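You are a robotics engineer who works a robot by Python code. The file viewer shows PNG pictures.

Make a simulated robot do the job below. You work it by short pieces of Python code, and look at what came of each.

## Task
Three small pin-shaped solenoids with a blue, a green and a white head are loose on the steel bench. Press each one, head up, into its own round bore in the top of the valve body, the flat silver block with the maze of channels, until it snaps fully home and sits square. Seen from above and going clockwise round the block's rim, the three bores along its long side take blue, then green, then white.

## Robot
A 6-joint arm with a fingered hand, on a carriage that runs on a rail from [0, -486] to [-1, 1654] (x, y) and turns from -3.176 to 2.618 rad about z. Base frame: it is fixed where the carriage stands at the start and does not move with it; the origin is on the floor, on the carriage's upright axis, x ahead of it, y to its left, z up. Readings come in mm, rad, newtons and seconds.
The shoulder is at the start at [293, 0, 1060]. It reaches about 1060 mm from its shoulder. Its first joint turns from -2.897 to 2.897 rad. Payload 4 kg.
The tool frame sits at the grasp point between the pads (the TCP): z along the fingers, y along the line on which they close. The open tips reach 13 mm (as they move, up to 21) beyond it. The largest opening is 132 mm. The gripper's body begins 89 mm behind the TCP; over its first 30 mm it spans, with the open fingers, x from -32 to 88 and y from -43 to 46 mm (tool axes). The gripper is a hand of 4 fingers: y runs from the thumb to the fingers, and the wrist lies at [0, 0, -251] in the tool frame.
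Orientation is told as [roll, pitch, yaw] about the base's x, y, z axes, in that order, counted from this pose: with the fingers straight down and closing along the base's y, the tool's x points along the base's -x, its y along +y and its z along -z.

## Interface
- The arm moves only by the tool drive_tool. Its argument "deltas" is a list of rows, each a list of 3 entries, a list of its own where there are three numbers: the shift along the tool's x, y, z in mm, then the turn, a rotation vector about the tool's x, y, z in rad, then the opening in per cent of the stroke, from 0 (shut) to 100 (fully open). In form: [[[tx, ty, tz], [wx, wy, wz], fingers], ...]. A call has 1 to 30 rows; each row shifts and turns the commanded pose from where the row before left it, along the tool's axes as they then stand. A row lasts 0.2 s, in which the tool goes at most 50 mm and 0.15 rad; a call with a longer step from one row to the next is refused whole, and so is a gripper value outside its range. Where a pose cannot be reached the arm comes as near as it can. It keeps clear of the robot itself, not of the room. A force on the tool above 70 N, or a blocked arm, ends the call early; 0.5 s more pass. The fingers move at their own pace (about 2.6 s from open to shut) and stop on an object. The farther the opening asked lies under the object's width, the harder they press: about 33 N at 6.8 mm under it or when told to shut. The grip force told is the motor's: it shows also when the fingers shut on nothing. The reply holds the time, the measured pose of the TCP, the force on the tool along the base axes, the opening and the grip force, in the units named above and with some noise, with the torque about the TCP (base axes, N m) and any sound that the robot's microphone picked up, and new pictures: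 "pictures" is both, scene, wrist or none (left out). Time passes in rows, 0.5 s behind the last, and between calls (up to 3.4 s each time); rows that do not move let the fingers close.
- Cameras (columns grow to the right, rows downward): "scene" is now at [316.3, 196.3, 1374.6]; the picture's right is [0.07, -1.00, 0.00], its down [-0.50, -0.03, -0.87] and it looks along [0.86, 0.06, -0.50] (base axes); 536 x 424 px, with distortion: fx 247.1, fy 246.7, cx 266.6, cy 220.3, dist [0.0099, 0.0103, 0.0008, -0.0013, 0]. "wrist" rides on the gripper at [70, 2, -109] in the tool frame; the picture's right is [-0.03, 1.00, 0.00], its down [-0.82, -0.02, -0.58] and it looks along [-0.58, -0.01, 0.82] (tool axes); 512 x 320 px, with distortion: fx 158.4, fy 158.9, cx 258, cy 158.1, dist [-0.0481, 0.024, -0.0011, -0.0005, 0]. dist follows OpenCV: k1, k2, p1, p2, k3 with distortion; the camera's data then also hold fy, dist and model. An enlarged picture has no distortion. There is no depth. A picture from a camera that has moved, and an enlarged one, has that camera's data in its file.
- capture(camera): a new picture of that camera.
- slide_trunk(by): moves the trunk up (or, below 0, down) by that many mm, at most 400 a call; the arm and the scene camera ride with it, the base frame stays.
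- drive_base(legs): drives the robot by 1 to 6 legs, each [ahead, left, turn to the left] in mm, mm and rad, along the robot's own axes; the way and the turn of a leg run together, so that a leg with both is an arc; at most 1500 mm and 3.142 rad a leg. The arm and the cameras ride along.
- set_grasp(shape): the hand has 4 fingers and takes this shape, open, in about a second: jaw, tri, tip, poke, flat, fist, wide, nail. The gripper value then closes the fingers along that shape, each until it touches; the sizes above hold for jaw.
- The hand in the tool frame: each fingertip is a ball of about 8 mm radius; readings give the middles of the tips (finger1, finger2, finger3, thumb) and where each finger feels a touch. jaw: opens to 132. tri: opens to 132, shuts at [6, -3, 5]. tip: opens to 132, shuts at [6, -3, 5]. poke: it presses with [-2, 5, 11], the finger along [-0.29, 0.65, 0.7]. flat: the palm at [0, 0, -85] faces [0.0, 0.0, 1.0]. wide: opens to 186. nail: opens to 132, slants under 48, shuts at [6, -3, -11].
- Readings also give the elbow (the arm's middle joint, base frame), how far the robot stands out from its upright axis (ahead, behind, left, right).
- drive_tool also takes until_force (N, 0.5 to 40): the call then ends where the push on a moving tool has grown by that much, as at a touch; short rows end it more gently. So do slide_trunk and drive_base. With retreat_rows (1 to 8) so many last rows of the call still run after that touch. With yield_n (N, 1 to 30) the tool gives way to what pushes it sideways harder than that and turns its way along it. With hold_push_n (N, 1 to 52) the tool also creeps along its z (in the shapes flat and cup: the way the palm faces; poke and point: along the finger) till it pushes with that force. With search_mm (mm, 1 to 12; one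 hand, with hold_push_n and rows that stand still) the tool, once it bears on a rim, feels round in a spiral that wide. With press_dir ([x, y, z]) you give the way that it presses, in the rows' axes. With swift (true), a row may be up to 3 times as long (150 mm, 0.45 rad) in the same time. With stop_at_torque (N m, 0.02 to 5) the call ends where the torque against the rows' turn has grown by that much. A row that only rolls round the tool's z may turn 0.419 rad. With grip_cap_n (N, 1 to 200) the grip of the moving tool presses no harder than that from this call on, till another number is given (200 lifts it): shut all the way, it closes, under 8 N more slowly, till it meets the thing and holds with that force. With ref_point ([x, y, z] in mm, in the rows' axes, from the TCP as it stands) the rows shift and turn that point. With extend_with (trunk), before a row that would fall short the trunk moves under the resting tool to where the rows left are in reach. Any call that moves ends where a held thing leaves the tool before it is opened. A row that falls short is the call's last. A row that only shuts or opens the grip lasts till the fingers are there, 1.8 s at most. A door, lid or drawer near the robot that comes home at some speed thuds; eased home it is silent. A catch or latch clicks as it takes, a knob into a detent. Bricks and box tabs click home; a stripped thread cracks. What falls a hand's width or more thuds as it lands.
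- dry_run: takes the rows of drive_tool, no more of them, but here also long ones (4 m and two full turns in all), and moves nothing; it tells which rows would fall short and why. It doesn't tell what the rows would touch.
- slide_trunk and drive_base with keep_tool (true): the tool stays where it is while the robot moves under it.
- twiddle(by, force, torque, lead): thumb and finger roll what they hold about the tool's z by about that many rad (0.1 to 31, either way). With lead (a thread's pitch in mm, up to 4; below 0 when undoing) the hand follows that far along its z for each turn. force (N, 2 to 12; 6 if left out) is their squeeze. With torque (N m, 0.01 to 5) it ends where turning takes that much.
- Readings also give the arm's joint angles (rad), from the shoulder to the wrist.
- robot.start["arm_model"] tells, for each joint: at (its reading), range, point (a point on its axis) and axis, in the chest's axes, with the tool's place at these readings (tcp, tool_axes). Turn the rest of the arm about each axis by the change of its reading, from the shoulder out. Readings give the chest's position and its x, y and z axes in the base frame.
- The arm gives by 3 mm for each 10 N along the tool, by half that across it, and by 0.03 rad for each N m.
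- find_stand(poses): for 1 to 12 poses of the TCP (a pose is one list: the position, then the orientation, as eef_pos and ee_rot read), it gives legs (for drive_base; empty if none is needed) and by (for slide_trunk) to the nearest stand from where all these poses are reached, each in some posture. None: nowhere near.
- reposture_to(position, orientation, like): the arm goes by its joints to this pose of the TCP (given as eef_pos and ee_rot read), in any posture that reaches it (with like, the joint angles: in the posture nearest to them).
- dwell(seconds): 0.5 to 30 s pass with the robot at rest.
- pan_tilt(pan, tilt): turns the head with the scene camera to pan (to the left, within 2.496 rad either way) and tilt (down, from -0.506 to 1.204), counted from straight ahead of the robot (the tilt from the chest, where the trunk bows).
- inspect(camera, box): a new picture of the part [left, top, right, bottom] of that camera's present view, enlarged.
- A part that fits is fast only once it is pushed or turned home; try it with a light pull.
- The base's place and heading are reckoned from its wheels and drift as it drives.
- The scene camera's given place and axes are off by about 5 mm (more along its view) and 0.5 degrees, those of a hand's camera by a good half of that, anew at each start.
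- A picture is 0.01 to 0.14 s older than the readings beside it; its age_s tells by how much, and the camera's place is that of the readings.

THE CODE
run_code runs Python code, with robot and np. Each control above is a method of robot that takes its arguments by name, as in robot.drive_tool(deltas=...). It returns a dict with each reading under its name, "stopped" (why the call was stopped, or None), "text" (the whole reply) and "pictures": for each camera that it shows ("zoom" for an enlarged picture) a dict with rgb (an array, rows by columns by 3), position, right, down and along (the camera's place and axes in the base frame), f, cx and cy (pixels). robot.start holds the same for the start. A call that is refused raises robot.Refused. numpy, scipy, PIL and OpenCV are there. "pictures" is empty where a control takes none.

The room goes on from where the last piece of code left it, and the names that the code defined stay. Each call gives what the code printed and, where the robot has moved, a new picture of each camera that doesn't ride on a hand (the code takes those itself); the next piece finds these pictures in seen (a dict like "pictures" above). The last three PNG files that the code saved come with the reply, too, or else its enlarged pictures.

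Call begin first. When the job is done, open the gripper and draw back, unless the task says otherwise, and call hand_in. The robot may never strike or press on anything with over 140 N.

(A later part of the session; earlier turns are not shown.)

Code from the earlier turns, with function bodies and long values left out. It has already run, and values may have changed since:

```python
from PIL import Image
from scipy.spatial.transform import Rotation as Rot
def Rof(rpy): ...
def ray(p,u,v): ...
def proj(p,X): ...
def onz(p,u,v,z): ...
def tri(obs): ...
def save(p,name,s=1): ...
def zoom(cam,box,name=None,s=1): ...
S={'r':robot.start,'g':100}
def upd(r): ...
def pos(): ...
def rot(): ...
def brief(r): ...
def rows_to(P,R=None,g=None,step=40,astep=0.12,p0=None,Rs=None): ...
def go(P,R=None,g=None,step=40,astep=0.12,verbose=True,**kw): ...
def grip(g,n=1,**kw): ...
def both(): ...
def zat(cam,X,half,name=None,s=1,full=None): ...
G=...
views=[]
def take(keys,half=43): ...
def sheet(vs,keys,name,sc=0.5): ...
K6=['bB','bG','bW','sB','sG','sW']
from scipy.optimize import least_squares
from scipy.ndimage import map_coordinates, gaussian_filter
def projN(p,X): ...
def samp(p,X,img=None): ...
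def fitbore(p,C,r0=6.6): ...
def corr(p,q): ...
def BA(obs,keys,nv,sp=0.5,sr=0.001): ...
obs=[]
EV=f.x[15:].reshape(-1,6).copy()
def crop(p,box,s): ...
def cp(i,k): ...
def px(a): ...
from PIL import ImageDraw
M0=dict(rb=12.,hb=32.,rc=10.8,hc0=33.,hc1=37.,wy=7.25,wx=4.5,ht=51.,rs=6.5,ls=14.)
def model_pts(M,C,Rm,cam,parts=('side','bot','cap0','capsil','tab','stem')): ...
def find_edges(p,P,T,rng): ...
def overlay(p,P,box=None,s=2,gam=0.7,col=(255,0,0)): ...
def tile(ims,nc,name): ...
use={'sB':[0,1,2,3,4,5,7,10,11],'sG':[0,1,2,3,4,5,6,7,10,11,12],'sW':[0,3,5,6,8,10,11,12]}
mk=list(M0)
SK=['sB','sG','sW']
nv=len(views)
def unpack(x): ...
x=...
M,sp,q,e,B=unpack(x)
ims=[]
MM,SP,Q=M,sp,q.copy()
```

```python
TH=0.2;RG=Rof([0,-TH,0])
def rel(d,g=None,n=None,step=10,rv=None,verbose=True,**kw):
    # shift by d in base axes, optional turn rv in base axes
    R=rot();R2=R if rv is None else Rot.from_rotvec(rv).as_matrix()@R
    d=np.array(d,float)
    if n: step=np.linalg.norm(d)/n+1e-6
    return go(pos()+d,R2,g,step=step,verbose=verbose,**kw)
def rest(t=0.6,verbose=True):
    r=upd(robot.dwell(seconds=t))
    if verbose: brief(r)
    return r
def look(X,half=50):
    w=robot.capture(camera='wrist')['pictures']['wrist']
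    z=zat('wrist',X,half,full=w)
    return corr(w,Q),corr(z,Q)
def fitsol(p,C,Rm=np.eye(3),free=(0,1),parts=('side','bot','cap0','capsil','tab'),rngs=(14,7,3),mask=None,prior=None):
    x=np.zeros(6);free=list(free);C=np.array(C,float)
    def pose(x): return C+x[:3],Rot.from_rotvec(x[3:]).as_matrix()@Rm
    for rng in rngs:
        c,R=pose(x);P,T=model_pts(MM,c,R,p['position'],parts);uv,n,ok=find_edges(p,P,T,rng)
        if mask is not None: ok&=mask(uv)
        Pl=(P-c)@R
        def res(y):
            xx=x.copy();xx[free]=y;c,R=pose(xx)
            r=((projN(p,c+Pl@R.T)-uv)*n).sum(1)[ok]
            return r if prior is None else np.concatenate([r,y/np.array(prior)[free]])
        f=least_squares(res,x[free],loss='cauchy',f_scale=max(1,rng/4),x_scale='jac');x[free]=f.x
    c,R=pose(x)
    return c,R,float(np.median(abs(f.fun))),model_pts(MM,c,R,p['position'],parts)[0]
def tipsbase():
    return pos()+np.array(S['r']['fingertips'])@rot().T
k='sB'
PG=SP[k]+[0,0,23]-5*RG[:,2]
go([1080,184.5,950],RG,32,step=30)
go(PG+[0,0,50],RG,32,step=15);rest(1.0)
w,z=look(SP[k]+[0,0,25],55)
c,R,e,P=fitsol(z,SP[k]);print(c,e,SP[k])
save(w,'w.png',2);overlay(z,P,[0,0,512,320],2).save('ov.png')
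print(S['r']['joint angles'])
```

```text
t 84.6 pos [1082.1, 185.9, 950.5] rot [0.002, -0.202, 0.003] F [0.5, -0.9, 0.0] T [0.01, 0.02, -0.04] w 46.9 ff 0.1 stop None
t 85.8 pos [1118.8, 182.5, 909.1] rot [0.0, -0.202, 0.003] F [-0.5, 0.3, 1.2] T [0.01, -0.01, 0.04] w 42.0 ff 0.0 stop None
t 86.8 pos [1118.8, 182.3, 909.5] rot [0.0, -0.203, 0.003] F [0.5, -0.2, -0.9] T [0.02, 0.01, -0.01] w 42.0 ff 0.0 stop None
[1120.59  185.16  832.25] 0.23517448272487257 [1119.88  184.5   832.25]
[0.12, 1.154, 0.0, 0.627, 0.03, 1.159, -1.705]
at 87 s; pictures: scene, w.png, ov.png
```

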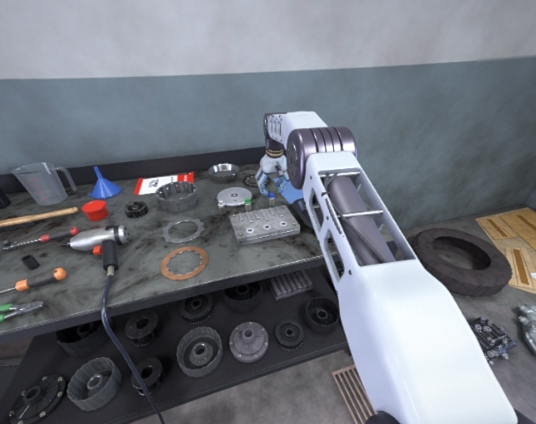

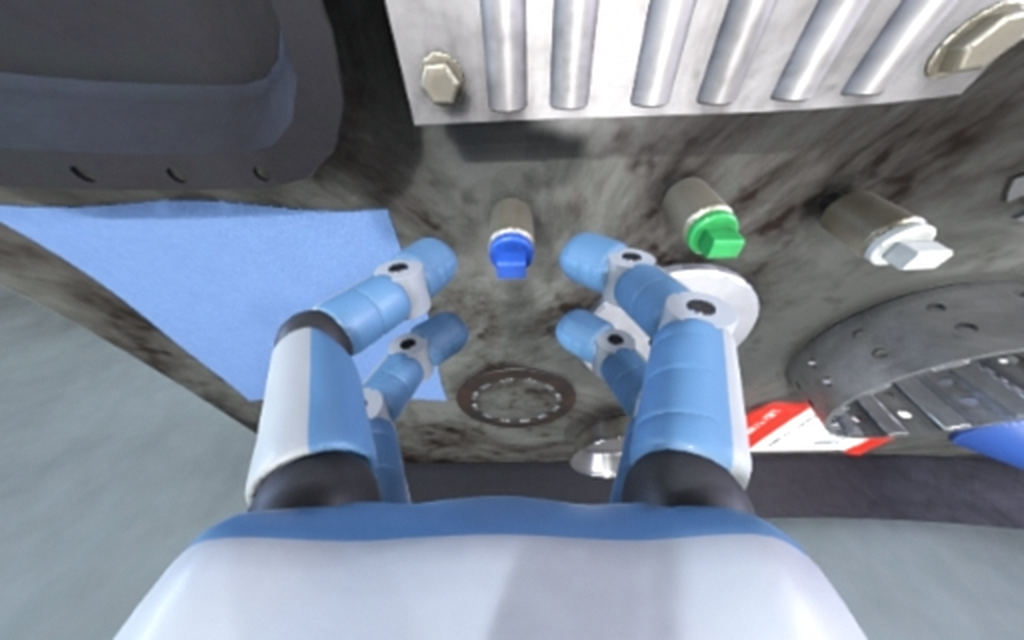

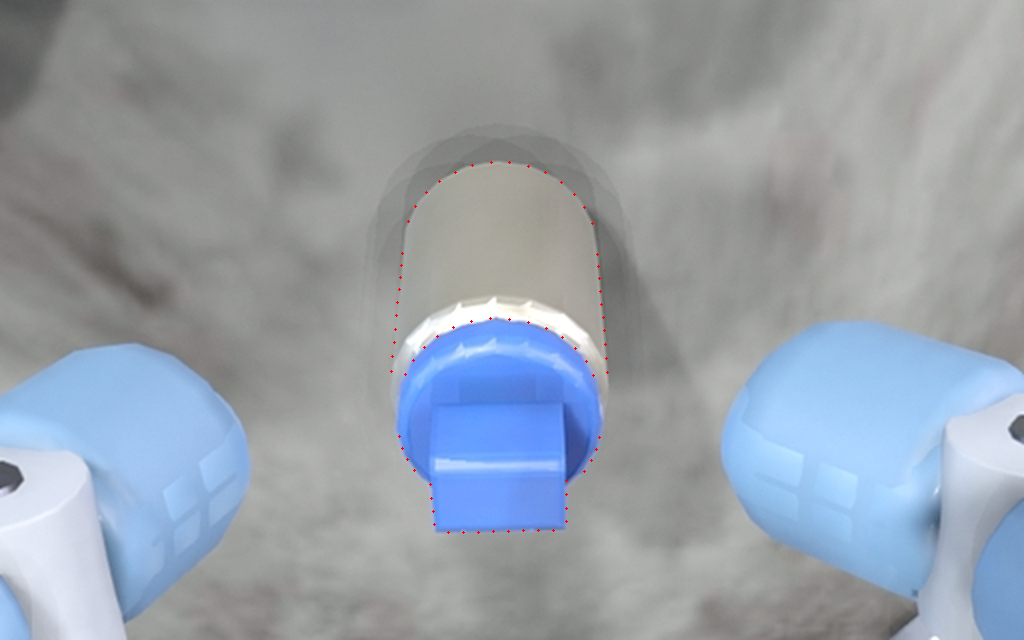

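```python
ps=[];Rs=[]
for v in views:
    Rt=Rof(v['r']['ee_rot']);p=corr(v['full'],Q)
    ps.append(Rt.T@(p['position']-v['r']['eef_pos']));Rs.append(Rt.T@np.stack([p['right'],p['down'],p['along']],1))
CT=np.mean(ps,0);CR=Rot.from_matrix(Rs).mean().as_matrix();print(CT,np.std(ps,0),CR)
def intool(p):
    o={k:v for k,v in p.items()};o['position']=CT.copy();o['right'],o['down'],o['along']=CR.T;return o
def toolpose(p):
    Rc=np.stack([p['right'],p['down'],p['along']],1);Rt=Rc@CR.T
    return p['position']-Rt@CT,Rt
def balls(tips,cam,r=8):
    out=[]
    for t in np.array(tips,float):
        a=t-cam;a/=np.linalg.norm(a);u=np.cross(a,[0,1,0]);u/=np.linalg.norm(u);v=np.cross(a,u)
        out+=[t+r*(np.cos(s)*u+np.sin(s)*v) for s in np.linspace(0,2*np.pi,24,endpoint=False)]+[t]
    return np.array(out)
ft=np.mean([robot.dwell(seconds=0.5)['fingertips'] for i in range(4)],0);print(ft)
z=corr(zoom('wrist',[185,100,325,188]),Q);print(toolpose(z),pos())
overlay(intool(z),balls(ft,CT),[0,0,512,320],2.5).save('ov.png')
```

```text
[  74.2     5.22 -111.18] [0.75 0.88 0.96] [[-0.03 -0.82 -0.58]
 [ 1.   -0.02 -0.02]
 [ 0.   -0.58  0.82]]
[[ 18.   28.6   4.7]
 [-18.3  27.6   5.3]
 [-18.  -28.9   5.4]
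 [ 18.3 -29.    4. ]]
(array([1118.87,  184.31,  909.06]), array([[-0.98, -0.  ,  0.2 ],
       [-0.  ,  1.  ,  0.  ],
       [-0.2 ,  0.  , -0.98]])) [1118.8  182.3  909.5]
at 89 s; pictures: scene, ov.png
```

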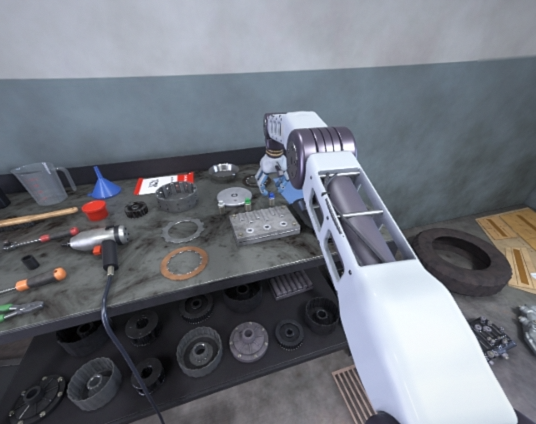

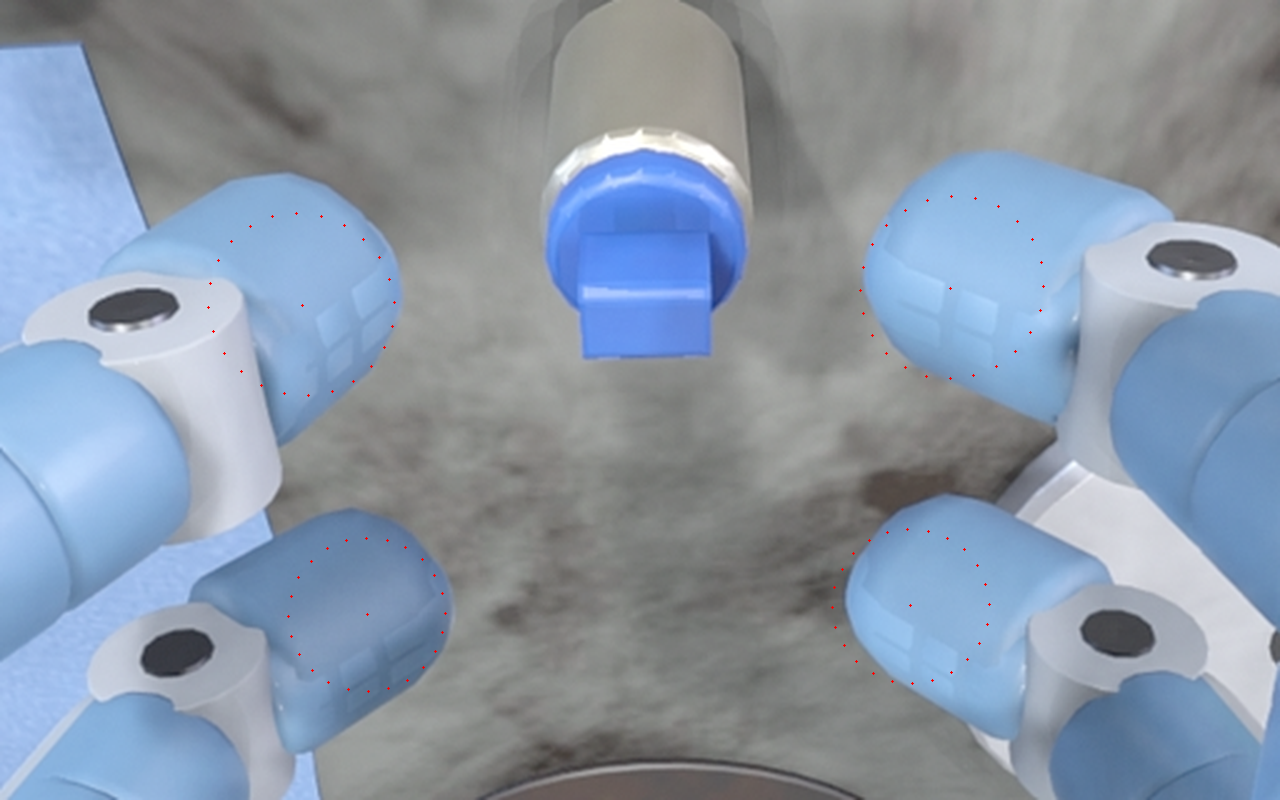

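```python
r=rel([0.7,0.8,-49],step=7,until_force=4);rest(0.8)
def insp(k,half=62):
    w,z=look(SP[k]+[0,0,25],half)
    c,R,e,P=fitsol(z,SP[k]);tp,tR=toolpose(z)
    want=c+[0,0,23]-5*tR[:,2]
    print('sol',c,round(e,2),'tcp',tp,'shift',want-tp)
    overlay(z,P,[0,0,512,320],2).save('ov.png');save(w,'w.png',2)
    return want-tp
d=insp('sB')
```

```text
t 91.2 pos [1119.9, 184.3, 860.6] rot [0.0, -0.203, 0.003] F [-0.9, 1.1, 0.2] T [0.01, 0.07, 0.0] w 42.0 ff 0.1 stop None
t 92.0 pos [1119.8, 184.4, 860.5] rot [0.0, -0.203, 0.003] F [-1.4, 0.1, 1.3] T [0.02, 0.01, 0.03] w 42.0 ff 0.0 stop None
sol [1119.62  185.18  832.25] 0.4 tcp [1119.43  185.43  859.62] shift [-0.82 -0.27  0.53]
at 92 s; pictures: scene, ov.png, w.png
```

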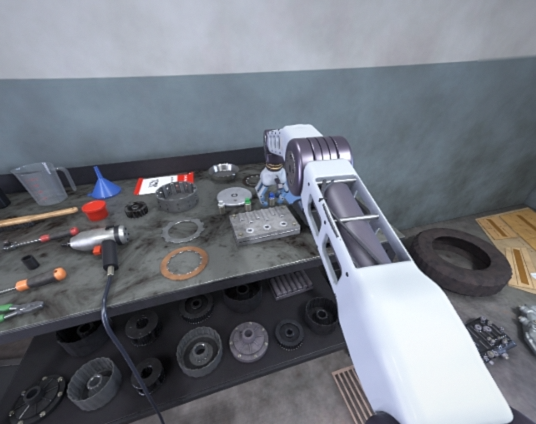

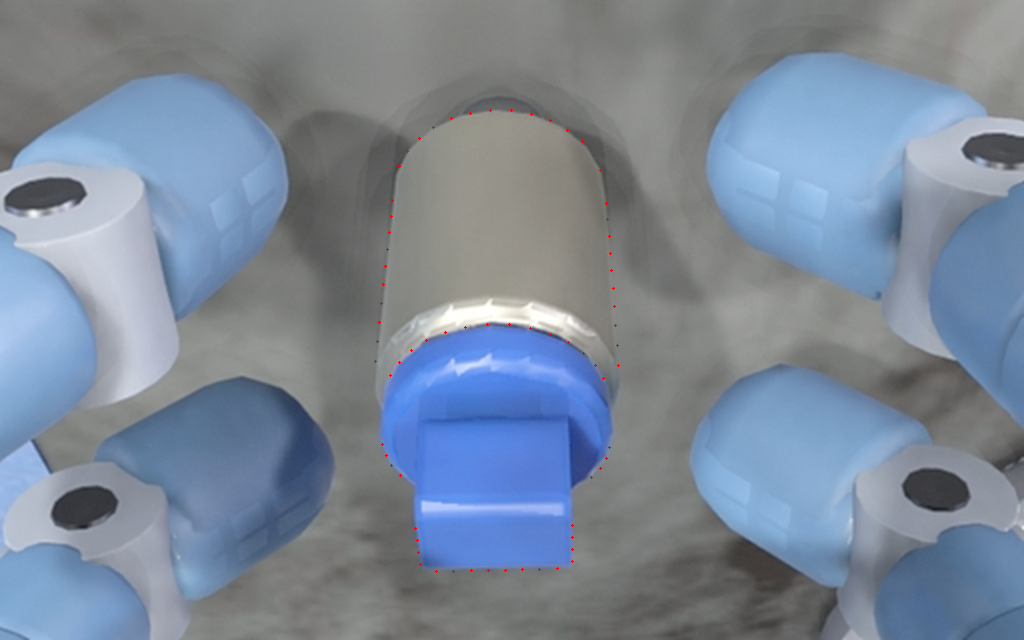

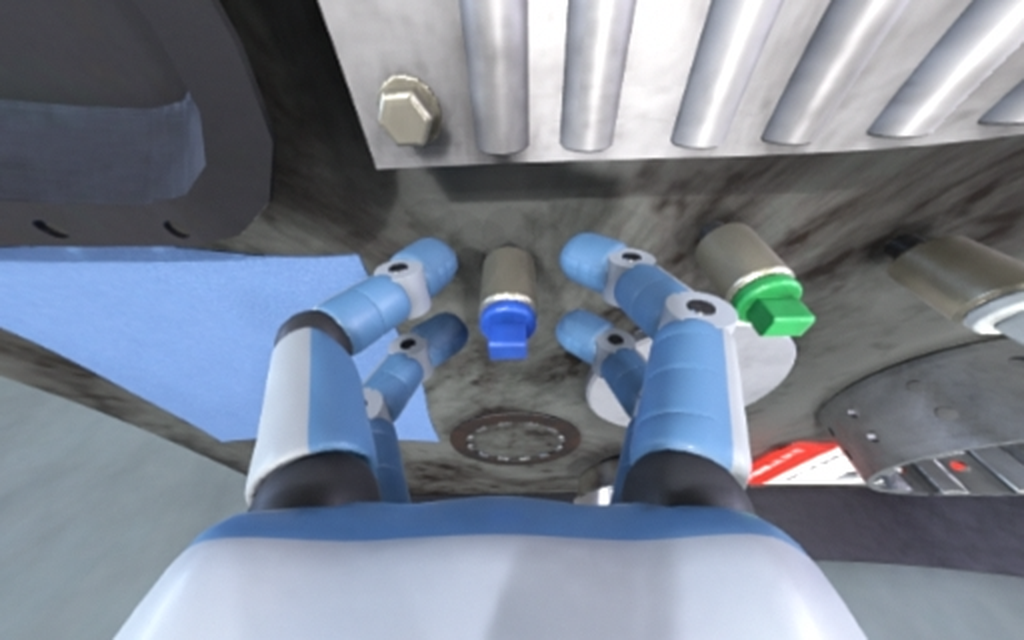

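```python
r=grip(14,2,grip_cap_n=5);print(r['grip_width'],r['finger_force'],r['fingertips'])
r=grip(0,4,grip_cap_n=5);print(r['text'])
w,z=look(SP['sB']+[0,0,25],62)
c,R,e,P=fitsol(z,SP['sB']+[0,0.6,0],free=(0,1,3,4,5),parts=('side','cap0','capsil','tab'),prior=[5,5,5,.2,.2,.2]);print(c,Rot.from_matrix(R).as_rotvec(),e)
overlay(z,P,[0,0,512,320],2).save('ov.png')
```

```text
17.4 0.1 [[18.3, 14.7, 4.9], [-18.0, 15.3, 5.1], [-18.0, -14.9, 5.1], [17.2, -17.0, 5.2]]
t: 95.4
eef_pos: [1119.7, 184.3, 860.4]
ee_rot: [0.0, -0.202, 0.003]
ft_force: [-0.2, 0.4, 0.4]
mean force: [0.07, -0.18, 0.11]
ft_torque: [-0.02, 0.04, 0.03]
grip_width: 0.2
finger_force: 5.2
shape: jaw
fingertips: [[18.0, 6.7, 5.7], [-18.2, 7.1, 4.6], [-17.7, -6.4, 4.8], [19.4, -5.2, 6.3]]
joint angles: [0.119, 1.199, 0.0, 0.665, 0.031, 1.077, -1.707]
elbow: [701.2, 226.4, 1179.5]
joints allow a turn about the tool's z of: [4.712, -1.222]
trunk travel left (down, up): [-375.0, 253.0]
robot x, y, heading: [0.2, 277.4, -0.0]
stands out: [1148.0, 300.0, 1605.0, 995.0]
chest position: [293.9, 278.9, 1059.0]
chest axes: [[1.0, -0.0014, 0.0], [0.0014, 1.0, 0.0], [0.0, 0.0, 1.0]]
head pan, tilt: [-0.298, 0.618]
[1122.05  186.29  832.25] [-0.01 -0.06 -0.1 ] 0.40641133474192914
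at 95 s; pictures: scene, ov.png
```

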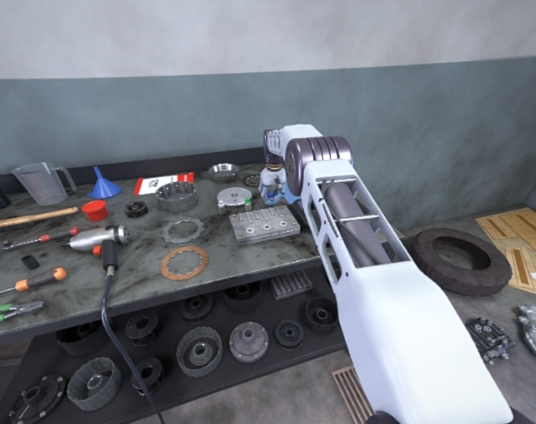

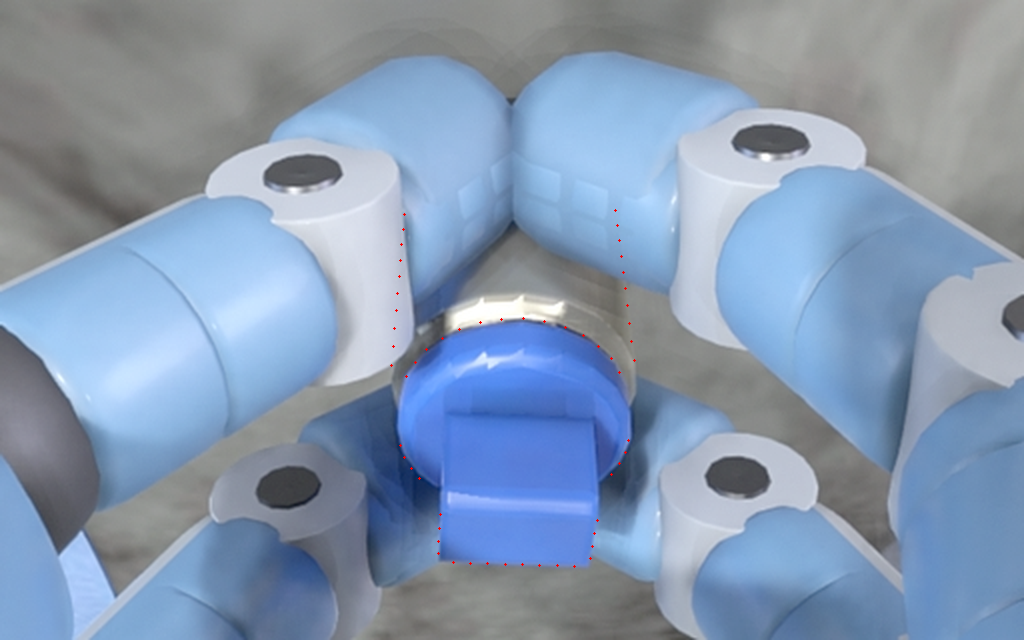

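```python
print(r.keys())
r=grip(0,3,grip_cap_n=15);print(r['text'][:520])
w,z0=look(SP['sB']+[0,0,25],62)
r=rel([0,0,4],n=3);r=rest(0.6);print(r['text'][:520])
w,z1=look(SP['sB']+[0,0,29],62)
tile([Image.fromarray(z0['rgb']),Image.fromarray(z1['rgb'])],2,'ov.png')
print(z0['cx'],z0['cy'],z1['cx'],z1['cy'])
sc=robot.capture(camera='scene')['pictures']['scene']
zs=zat('scene',SP['sB']+[0,0,20],40,'zs.png',1.5,sc)
```

```text
dict_keys(['stopped', 'text', 't', 'eef_pos', 'ee_rot', 'ft_force', 'mean force', 'ft_torque', 'grip_width', 'finger_force', 'shape', 'fingertips', 'joint angles', 'elbow', "joints allow a turn about the tool's z of", 'trunk travel left (down, up)', 'robot x, y, heading', 'stands out', 'chest position', 'chest axes', 'head pan, tilt', 'pictures'])
t: 96.1
eef_pos: [1119.7, 184.4, 860.2]
ee_rot: [0.0, -0.202, 0.003]
ft_force: [0.0, 0.4, -0.2]
mean force: [-0.18, -0.1, -0.05]
ft_torque: [0.0, 0.0, -0.02]
grip_width: 0.2
finger_force: 15.1
shape: jaw
fingertips: [[18.3, 5.4, 5.2], [-18.7, 4.7, 4.6], [-17.9, -4.8, 4.6], [18.4, -4.2, 4.7]]
joint angles: [0.119, 1.199, 0.0, 0.665, 0.031, 1.075, -1.707]
elbow: [701.2, 226.4, 1179.5]
joints allow a turn about the tool's z of: [4.712, -1.222]
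trunk travel left (down, up): [-375.0, 253.0]
robot x, y, heading: [0.2, 27
t 97.0 pos [1118.8, 185.0, 863.6] rot [0.0, -0.203, 0.003] F [-0.2, -0.3, -1.5] T [0.01, 0.01, -0.01] w 0.2 ff 14.9 stop None
t 97.6 pos [1118.9, 185.0, 863.4] rot [0.0, -0.203, 0.003] F [1.2, -0.2, -1.2] T [0.02, -0.02, 0.03] w 0.2 ff 14.8 stop None
t: 97.6
eef_pos: [1118.9, 185.0, 863.4]
ee_rot: [0.0, -0.203, 0.003]
ft_force: [1.2, -0.2, -1.2]
mean force: [-0.44, 0.31, -1.0]
ft_torque: [0.02, -0.02, 0.03]
grip_width: 0.2
finger_force: 14.8
shape: jaw
fingertips: [[18.3, 5.4, 5.2], [-18.7, 4.7, 4.6], [-17.9, -4.8, 4.6], [18.4, -4.2, 4.7]]
joint angles: [0.119, 1.196, 0.0, 0.663, 0.031, 1.08, -1.707]
elbow: [698.9, 226.9, 1177.3]
trunk travel left (down, up): [-375.0, 253.0]
robot x, y, heading: [0.2, 277.4, -0.0]
stands out: [1148.0, 300.0, 1605.0, 995.0]
ches
264.1 195.2 264.1 191.1
at 98 s; pictures: scene, ov.png, zs.png
```

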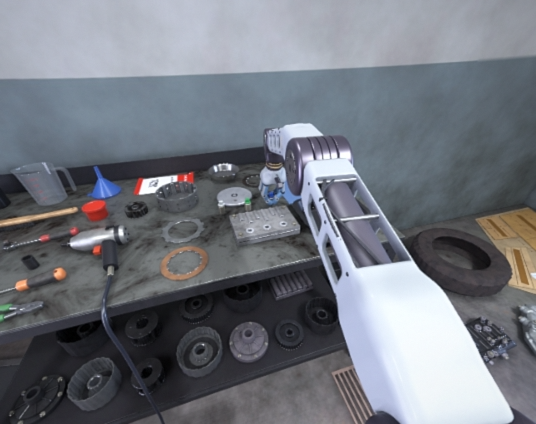

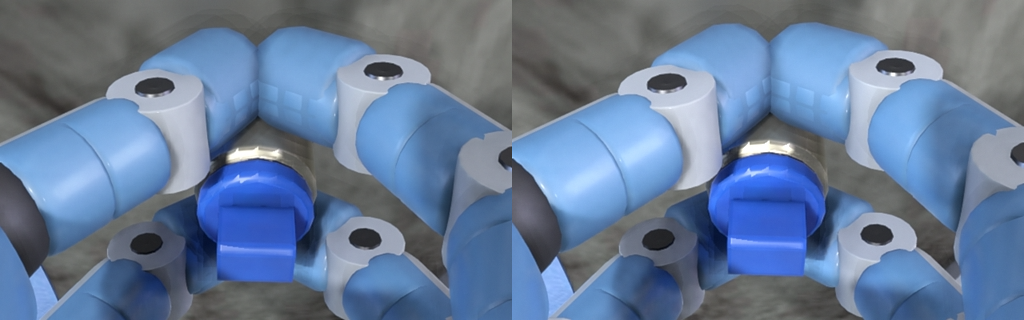

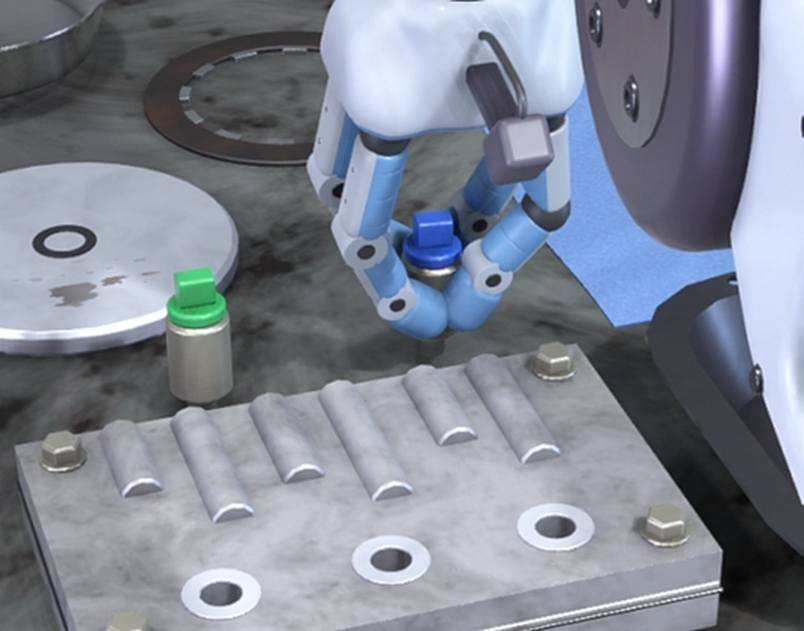

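```python
BOX=[200,105,310,185]
def hand(): return corr(zoom('wrist',BOX),Q)
def headfit(z,C=None,Rm=None,parts=('cap0','capsil','tab'),free=(0,1,2,3,4,5),rngs=(12,6,3),prior=(3,3,3,.1,.1,.2)):
    p=intool(z)
    return fitsol(p,C,Rm,free=free,parts=parts,rngs=rngs,prior=prior)
def capc(z):
    a=z['rgb'].astype(int);m=(a[...,2]-a[...,0]>95)&(a[...,2]-a[...,1]>65);return np.argwhere(m).mean(0)[::-1],m.sum()
h0=hand();rest(2,False);h1=hand();print(capc(h0),capc(h1),S['r']['mean force'])
r=rel([0,0,5],n=3);r=rest(2);h2=hand();print(capc(h2),r['mean force'],r['fingertips'])
tile([Image.fromarray(h['rgb']) for h in(h0,h1,h2)],3,'ov.png')
zs=zat('scene',SP['sB']+[0,0,20],40,'zs.png',1.5,sc)
```

```text
(array([257.97, 234.86]), np.int64(9990)) (array([257.27, 235.12]), np.int64(10047)) [-0.09, -0.04, -1.07]
t 100.4 pos [1119.1, 184.4, 868.6] rot [0.0, -0.203, 0.003] F [-0.1, 0.7, -1.1] T [-0.02, 0.03, 0.02] w 0.2 ff 14.6 stop None
t 102.4 pos [1119.1, 184.4, 869.1] rot [0.0, -0.203, 0.003] F [0.2, -0.4, -1.0] T [-0.02, -0.03, 0.0] w 0.2 ff 15.4 stop None
(array([257.65, 234.87]), np.int64(10011)) [-0.05, -0.04, -1.2] [[18.3, 5.4, 5.2], [-18.7, 4.7, 4.6], [-17.9, -4.8, 4.6], [18.4, -4.2, 4.7]]
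at 102 s; pictures: scene, ov.png, zs.png
```

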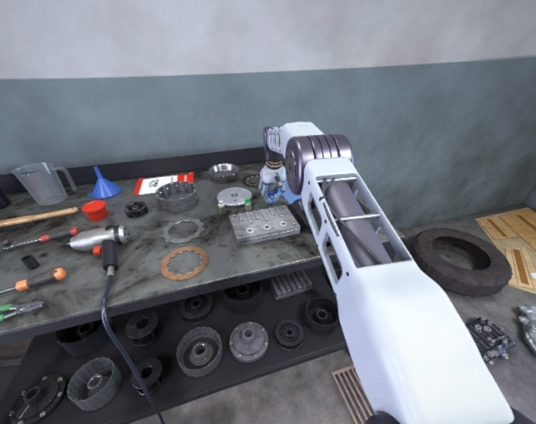

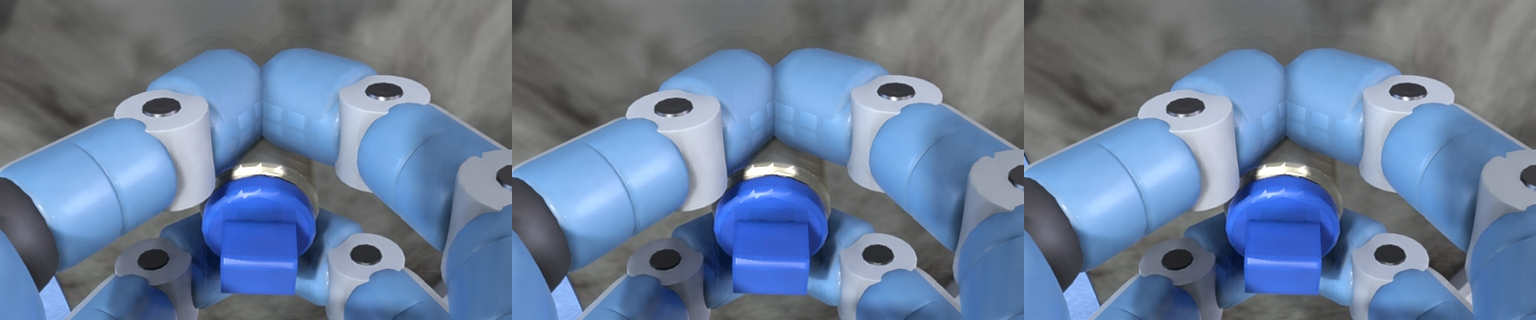

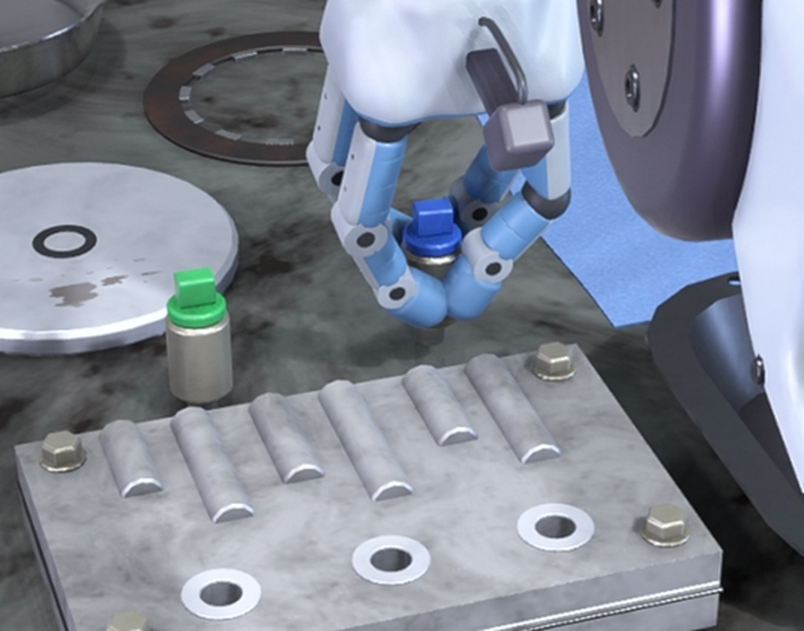

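```python
r=rel([0,0,60],step=10);h=hand();print(capc(h))
r=go([951,194.3,925],RG,step=15);h=hand();print(capc(h))
r=upd(robot.slide_trunk(by=-280,keep_tool=True));print(r['text'])
r=upd(robot.pan_tilt(pan=-0.40,tilt=0.30));h=hand();print(capc(h))
r=rest(1)
sc=robot.capture(camera='scene')['pictures']['scene']
zs=zat('scene',[952,194,890],44,'zs.png',2,sc)
```

```text
t 104.0 pos [1118.3, 185.4, 928.7] rot [0.0, -0.202, 0.003] F [-0.2, 0.5, -2.2] T [-0.03, -0.03, 0.01] w 0.2 ff 15.3 stop None
(array([249.44, 227.74]), np.int64(12724))
t 106.7 pos [951.4, 194.8, 925.8] rot [-0.003, -0.198, 0.003] F [-0.3, -0.7, -1.6] T [-0.01, -0.02, 0.0] w 0.2 ff 15.2 stop None
(array([252.09, 233.55]), np.int64(9790))
t: 111.4
eef_pos: [951.6, 194.8, 926.2]
ee_rot: [-0.002, -0.196, 0.004]
ft_force: [0.4, 0.2, -0.2]
ft_torque: [0.02, -0.02, 0.02]
grip_width: 0.2
finger_force: 15.3
shape: jaw
fingertips: [[18.3, 5.4, 5.2], [-17.8, 5.2, 3.9], [-17.9, -4.8, 4.6], [18.4, -4.2, 4.7]]
joint angles: [0.136, 0.464, 0.0, 1.129, 0.024, 1.354, -1.714]
elbow: [531.0, 245.3, 1142.2]
trunk travel left (down, up): [-95.0, 533.0]
robot x, y, heading: [0.3, 277.4, -0.0]
stands out: [981.0, 300.0, 1605.0, 995.0]
chest position: [306.5, 278.3, 780.6]
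chest axes: [[1.0, -0.0013, 0.0], [0.0013, 1.0, 0.0], [0.0, 0.0, 1.0]]
head pan, tilt: [-0.298, 0.618]
(array([244.35, 234.15]), np.int64(11050))
t 113.7 pos [951.5, 194.7, 925.8] rot [-0.002, -0.196, 0.004] F [0.7, -0.6, -1.9] T [0.01, 0.03, 0.01] w 0.2 ff 15.2 stop None
at 114 s; pictures: scene, zs.png
```

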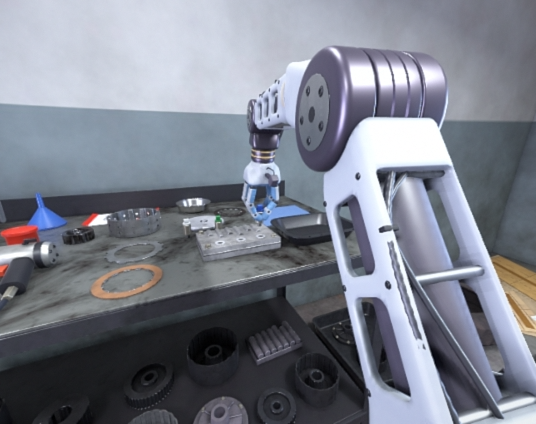

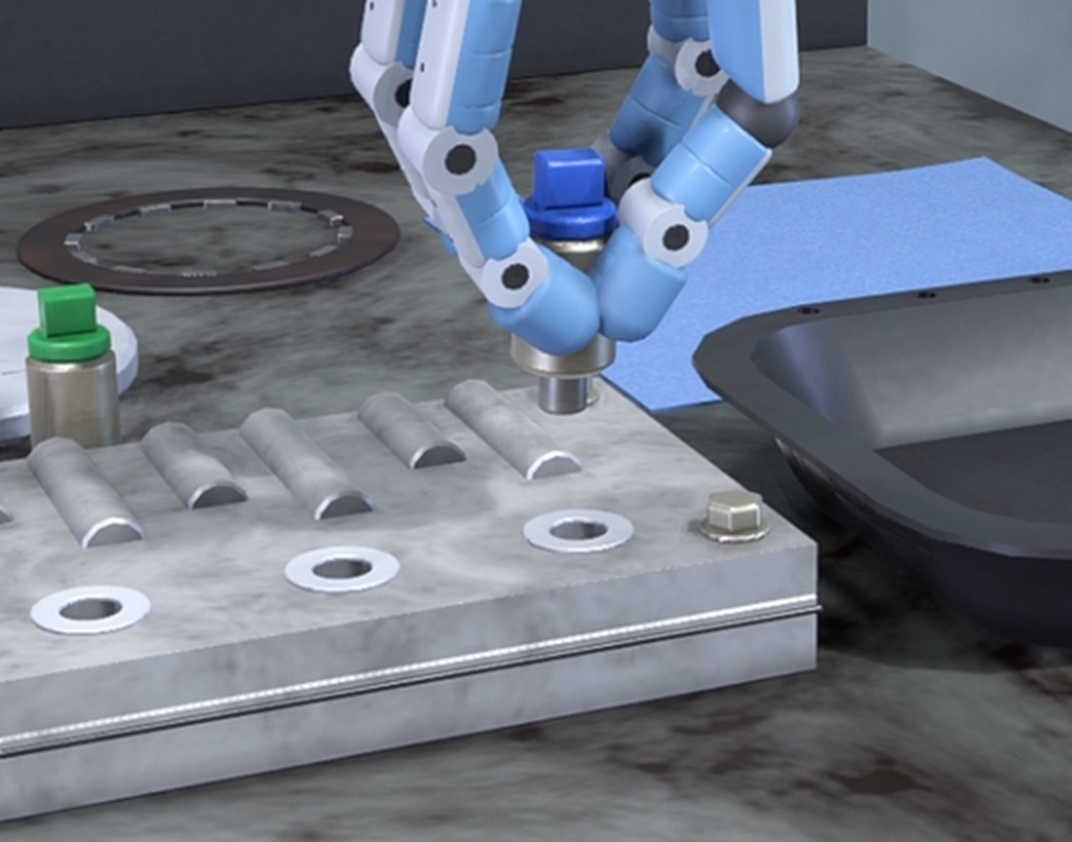

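```python
def model_pts(M,C,Rm,cam,parts=('side','bot','cap0','capsil','tab','stem')):
    c=Rm.T@(cam-C);a=np.arctan2(c[1],c[0]);d=np.hypot(c[0],c[1])
    P=[];T=[]
    def arc(r,z,angs):
        for t in angs:
            P.append([r*np.cos(a+t),r*np.sin(a+t),z]);T.append([-np.sin(a+t),np.cos(a+t),0])
    def sides(r,zs):
        t=np.arccos(r/d)
        for s in(-1,1):
            for z in zs: P.append([r*np.cos(a+s*t),r*np.sin(a+s*t),z]);T.append([0,0,1])
    if 'side' in parts: sides(M['rb'],np.linspace(0.08,0.9,10)*M['hb'])
    if 'lowside' in parts: sides(M['rb'],[1,2,3,4])
    if 'topside' in parts: sides(M['rb'],[27,28.5,30])
    if 'stemside' in parts: sides(M['rs'],np.linspace(-11.5,-5,6))
    if 'bot' in parts: arc(M['rb'],0,np.linspace(-1.2,1.2,14))
    if 'cap0' in parts: arc(M['rc'],M['hc0'],np.linspace(-1.2,1.2,14))
    if 'capsil' in parts: arc(M['rc'],M['hc1'],[-2.1,-1.95,-1.8,-1.65,1.65,1.8,1.95,2.1])
    if 'stem' in parts: arc(M['rs'],-M['ls'],np.linspace(-0.8,0.8,7))
    if 'tab' in parts:
        sx=-np.sign(c[0])
        for fy in np.linspace(-0.8,0.8,8): P.append([sx*M['wx'],fy*M['wy'],M['ht']]);T.append([0,1,0])
        for sy in(-1,1):
            if c[1]*sy<M['wy']+3:
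                for fx in np.linspace(-0.7,0.7,4): P.append([fx*M['wx'],sy*M['wy'],M['ht']]);T.append([1,0,0])
    if 'tabside' in parts:
        cs=np.array([[sx*(M['wx']-.2),sy*(M['wy']-.2)] for sx in(-1,1) for sy in(-1,1)]);v=cs-c[:2]
        an=np.arctan2(-c[0]*v[:,1]+c[1]*v[:,0],-c[0]*v[:,0]-c[1]*v[:,1])
        for j in (an.argmin(),an.argmax()):
            for z in np.linspace(M['ht']-7,M['ht']-1.5,5): P.append([*cs[j],z]);T.append([0,0,1])
    P=np.array(P);T=np.array(T,float)
    return C+P@Rm.T,T@Rm.T
def circ(C,r,n=48):
    th=np.linspace(0,2*np.pi,n,endpoint=False)
    return C+r*np.stack([np.cos(th),np.sin(th),0*th],1),np.stack([-np.sin(th),np.cos(th),0*th],1)
QS=np.zeros(6)
def regscene(p,keys,q0=None,rngs=(8,4,2),radii=(7.1,14.0)):
    q=QS.copy() if q0 is None else q0.copy()
    PT=[circ(G[k],r) for k in keys for r in radii];P=np.vstack([a for a,b in PT]);T=np.vstack([b for a,b in PT])
    for rng in rngs:
        pp=corr(p,q);uv,n,ok=find_edges(pp,P,T,rng)
        f=least_squares(lambda y:np.concatenate([((projN(corr(p,y),P)-uv)*n).sum(1)[ok],y[:3]/2,y[3:]/0.01]),q,loss='cauchy',f_scale=1,x_scale='jac');q=f.x
    return corr(p,q),q,P,float(np.median(abs(f.fun)))
# seed from the picked bore centres
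pk=[('bB',578,529),('bG',342,568),('bW',90,608)]
f=least_squares(lambda y:np.concatenate([projN(corr(zs,y),G[k])[0]-[u/2,v/2] for k,u,v in pk]+[y[:3]/3,y[3:]/0.01]),np.zeros(6),x_scale='jac');QS=f.x;print(QS*[1,1,1,1e3,1e3,1e3],f.fun)
zc,QS,P,e=regscene(zs,K6[:3],rngs=(3,2));print(QS*[1,1,1,1e3,1e3,1e3],e)
def fitmulti(vs,C,Rm,rngs=(10,5,2.5),prior=(5,5,5,.15,.15,.3)):
    x=np.zeros(6);C=np.array(C,float)
    def pose(x): return C+x[:3],Rot.from_rotvec(x[3:]).as_matrix()@Rm
    for rng in rngs:
        c,R=pose(x);E=[]
        for p,parts,sg in vs:
            P,T=model_pts(MM,c,R,p['position'],parts);E.append((p,(P-c)@R,sg)+find_edges(p,P,T,rng*sg))
        def res(y):
            c,R=pose(y)
            return np.concatenate([((projN(p,c+Pl@R.T)-uv)*n).sum(1)[ok]/sg for p,Pl,sg,uv,n,ok in E]+[y/np.array(prior)])
        f=least_squares(res,x,loss='cauchy',f_scale=max(1,rng/4),x_scale='jac');x=f.x
    c,R=pose(x)
    sd=np.sqrt(np.diag(np.linalg.inv(f.jac.T@f.jac)))
    return c,R,float(np.median(abs(f.fun))),sd
SPARTS=('lowside','bot','stem','stemside','cap0','tab','tabside');WPARTS=('cap0','capsil','tab','tabside')
h=hand();tp,tR=toolpose(h)
C0=tp+5*tR[:,2]-[0,0,23];print(tp,C0)
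c,R,e,sd=fitmulti([(zc,SPARTS,0.7),(h,WPARTS,1.5)],C0+[0,1.5,0],Rot.from_rotvec([0.02,0,-0.08]).as_matrix())
print('C',c,'axis',R[:,2]*1000,'rv',Rot.from_matrix(R).as_rotvec(),e,sd,'tip',c-MM['ls']*R[:,2],'bore',G['bB'])
overlay(zc,np.vstack([P,model_pts(MM,c,R,zc['position'],SPARTS)[0]]),[140,50,380,310],4).save('ov.png')
overlay(h,model_pts(MM,c,R,h['position'],WPARTS)[0],[130,100,390,320],4).save('ov2.png')
```

```text
[ -1.84   1.02  -2.15 -10.09 -12.03   3.51] [ 0.59  0.21 -0.06 -0.24 -0.59  0.09 -0.61  0.34 -0.72 -1.01 -1.2   0.35]
[ 12.47   7.49  -9.33  -0.71 -30.26   9.81] 0.32029037782347236
[952.45 195.48 925.87] [953.42 195.47 897.97]
C [954.2  196.13 898.06] axis [-75.39  -0.1  997.15] rv [ 0.   -0.08 -0.07] 0.37835054898971043 [0.42 0.16 0.12 0.   0.01 0.03] tip [955.19 196.13 884.97] bore [952.33 194.31 853.36]
at 114 s; pictures: ov.png, ov2.png
```

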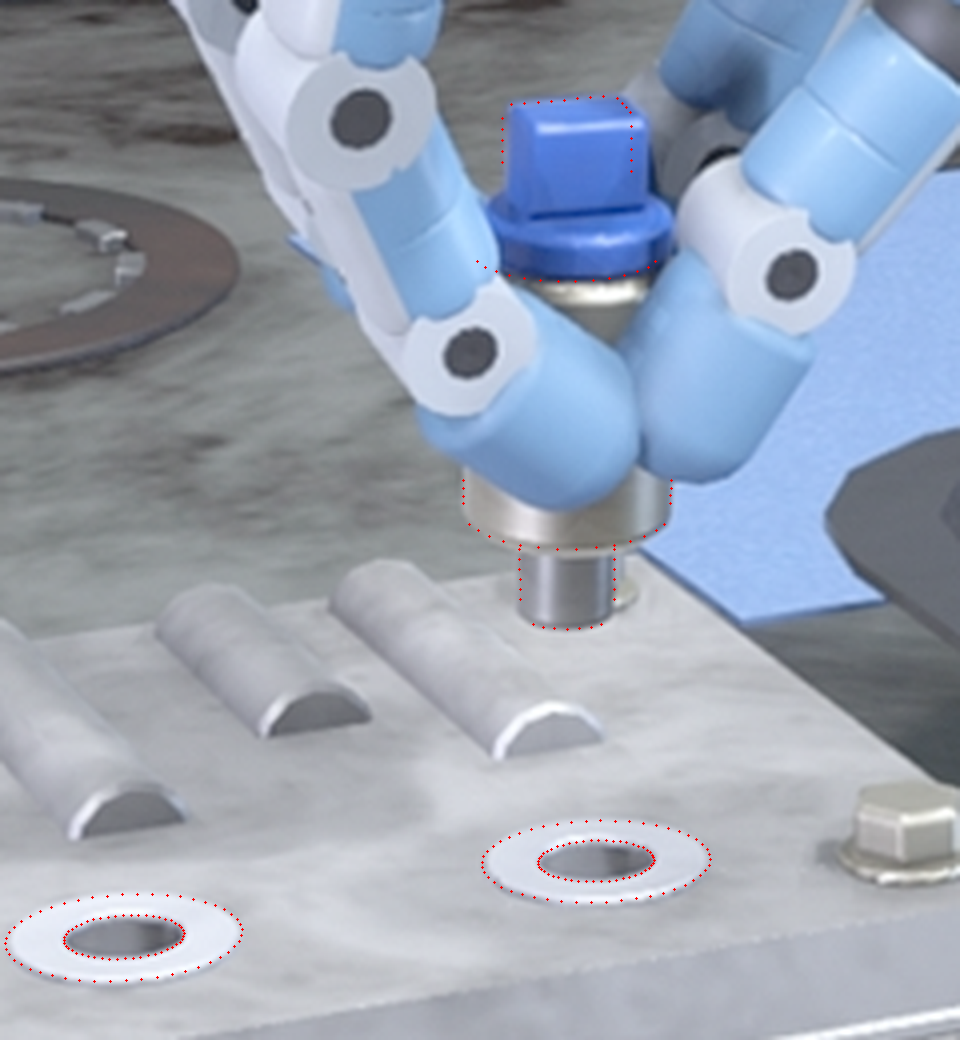

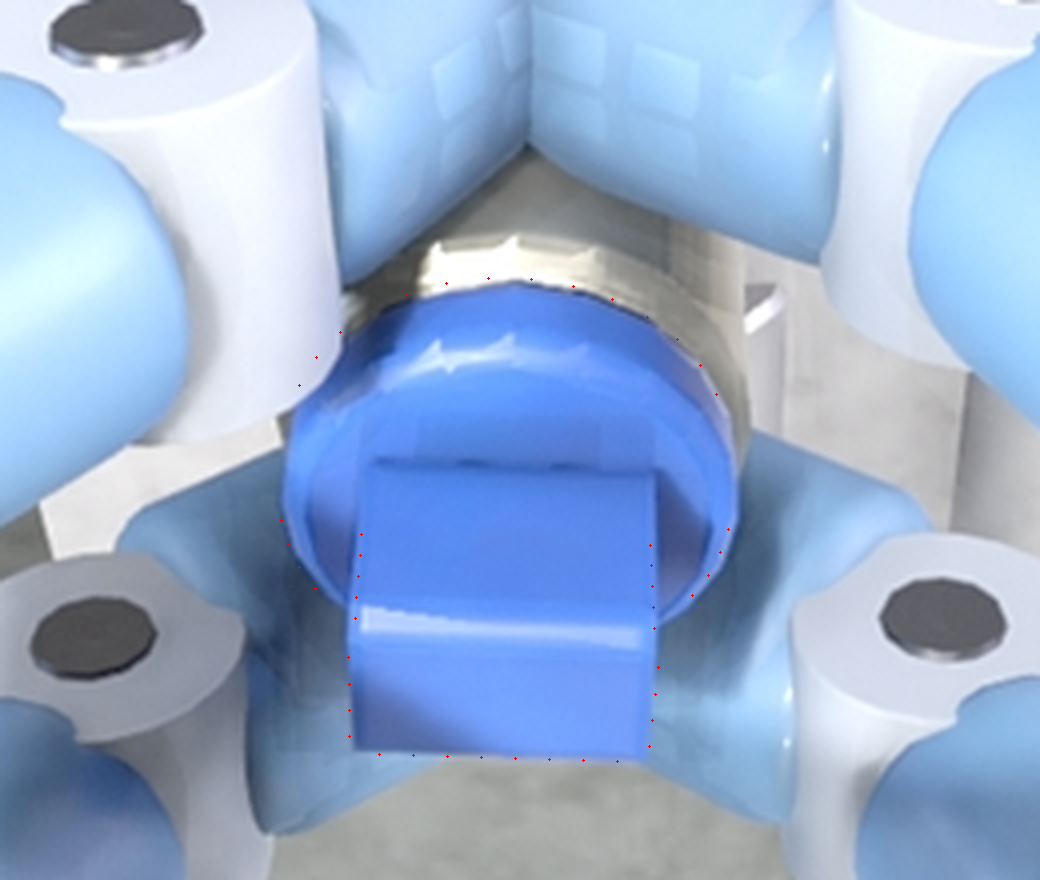

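```python
def rob(r,s=1.0): return np.sign(r)*s*np.sqrt(np.log1p((r/s)**2))
def regcam(p,keys,q0,sig,rngs=(4,2),radii=(7.1,14.0),w=0.5):
    q=q0.copy()
    PT=[circ(G[k],r) for k in keys for r in radii];P=np.vstack([a for a,b in PT]);T=np.vstack([b for a,b in PT])
    for rng in rngs:
        pp=corr(p,q);uv,n,ok=find_edges(pp,P,T,rng)
        f=least_squares(lambda y:np.concatenate([w*rob(((projN(corr(p,y),P)-uv)*n).sum(1)[ok],max(1,rng/4)),(y-q0)/sig]),q,x_scale='jac');q=f.x
    return corr(p,q),q,P,float(np.median(abs(f.fun))/w)
f=least_squares(lambda y:np.concatenate([projN(corr(zs,y),G[k])[0]-[u/2,v/2] for k,u,v in pk]+[y[:3]/3,y[3:]/0.01]),np.zeros(6),x_scale='jac');QS=f.x.copy()
SSIG=np.array([.5,.5,1,.004,.004,.002])
zc,q,P,e=regcam(zs,K6[:3],QS,SSIG);print(q*[1,1,1,1e3,1e3,1e3],e);QS=q
def fitmulti(vs,C,Rm,rngs=(10,5,2.5),prior=(5,5,5,.15,.15,.3),cage=None):
    x=np.zeros(6+3*len(vs));C=np.array(C,float)
    def pose(x): return C+x[:3],Rot.from_rotvec(x[3:6]).as_matrix()@Rm
    for rng in rngs:
        c,R=pose(x);E=[]
        for j,(p,parts,sg,so) in enumerate(vs):
            P,T=model_pts(MM,c,R,p['position'],parts);E.append((p,(P-c)@R,sg,so)+find_edges(p,P+x[6+3*j:9+3*j],T,rng*sg))
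        def res(y):
            c,R=pose(y);o=[y[:6]/np.array(prior)]
            for j,(p,Pl,sg,so,uv,n,ok) in enumerate(E):
                d=y[6+3*j:9+3*j]
                o+=[0.6*rob(((projN(p,c+d+Pl@R.T)-uv)*n).sum(1)[ok]/sg,max(1,rng/4)),d/so]
            if cage is not None:
                v=cage-c;v=v-(v@R[:,2])*R[:,2];o.append(v/0.7)
            return np.concatenate(o)
        f=least_squares(res,x,x_scale='jac');x=f.x
    c,R=pose(x)
    sd=np.sqrt(np.diag(np.linalg.inv(f.jac.T@f.jac)))
    return c,R,x[6:].reshape(-1,3),sd[:6]
c,R,off,sd=fitmulti([(zc,SPARTS,0.7,0.1),(h,WPARTS,1.5,0.8)],C0+[0,1.5,0],Rot.from_rotvec([0.04,0,-0.08]).as_matrix())
print('C',c,'axis',R[:,2]*1000,'rv',Rot.from_matrix(R).as_rotvec(),off,sd*[1,1,1,1e3,1e3,1e3],'tip',c-MM['ls']*R[:,2],'bore',G['bB'])
a=overlay(zc,np.vstack([P,model_pts(MM,c,R,zc['position'],SPARTS)[0]]),[200,50,360,300],3.5)
b=overlay(h,model_pts(MM,c+off[1],R,h['position'],WPARTS)[0],[150,100,370,320],3.5);tile([a,b],2,'ov.png')
w=corr(robot.capture(camera='wrist')['pictures']['wrist'],Q)
overlay(w,np.vstack([circ(G[k],14,16)[0] for k in K6[:3]]),[0,0,512,320],2.5).save('w.png')
```

```text
[ -1.84   1.06  -2.93  -9.98 -11.76   3.6 ] 0.46090384977222054
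C [955.52 196.39 897.44] axis [-94.96  -5.31 995.47] rv [ 0.01 -0.09 -0.04] [[-0.   -0.   -0.  ]
 [ 0.13  0.08  0.24]] [ 0.89  0.36  0.33  6.01 10.64 42.08] tip [956.77 196.46 884.36] bore [952.33 194.31 853.36]
at 114 s; pictures: ov.png, w.png
```

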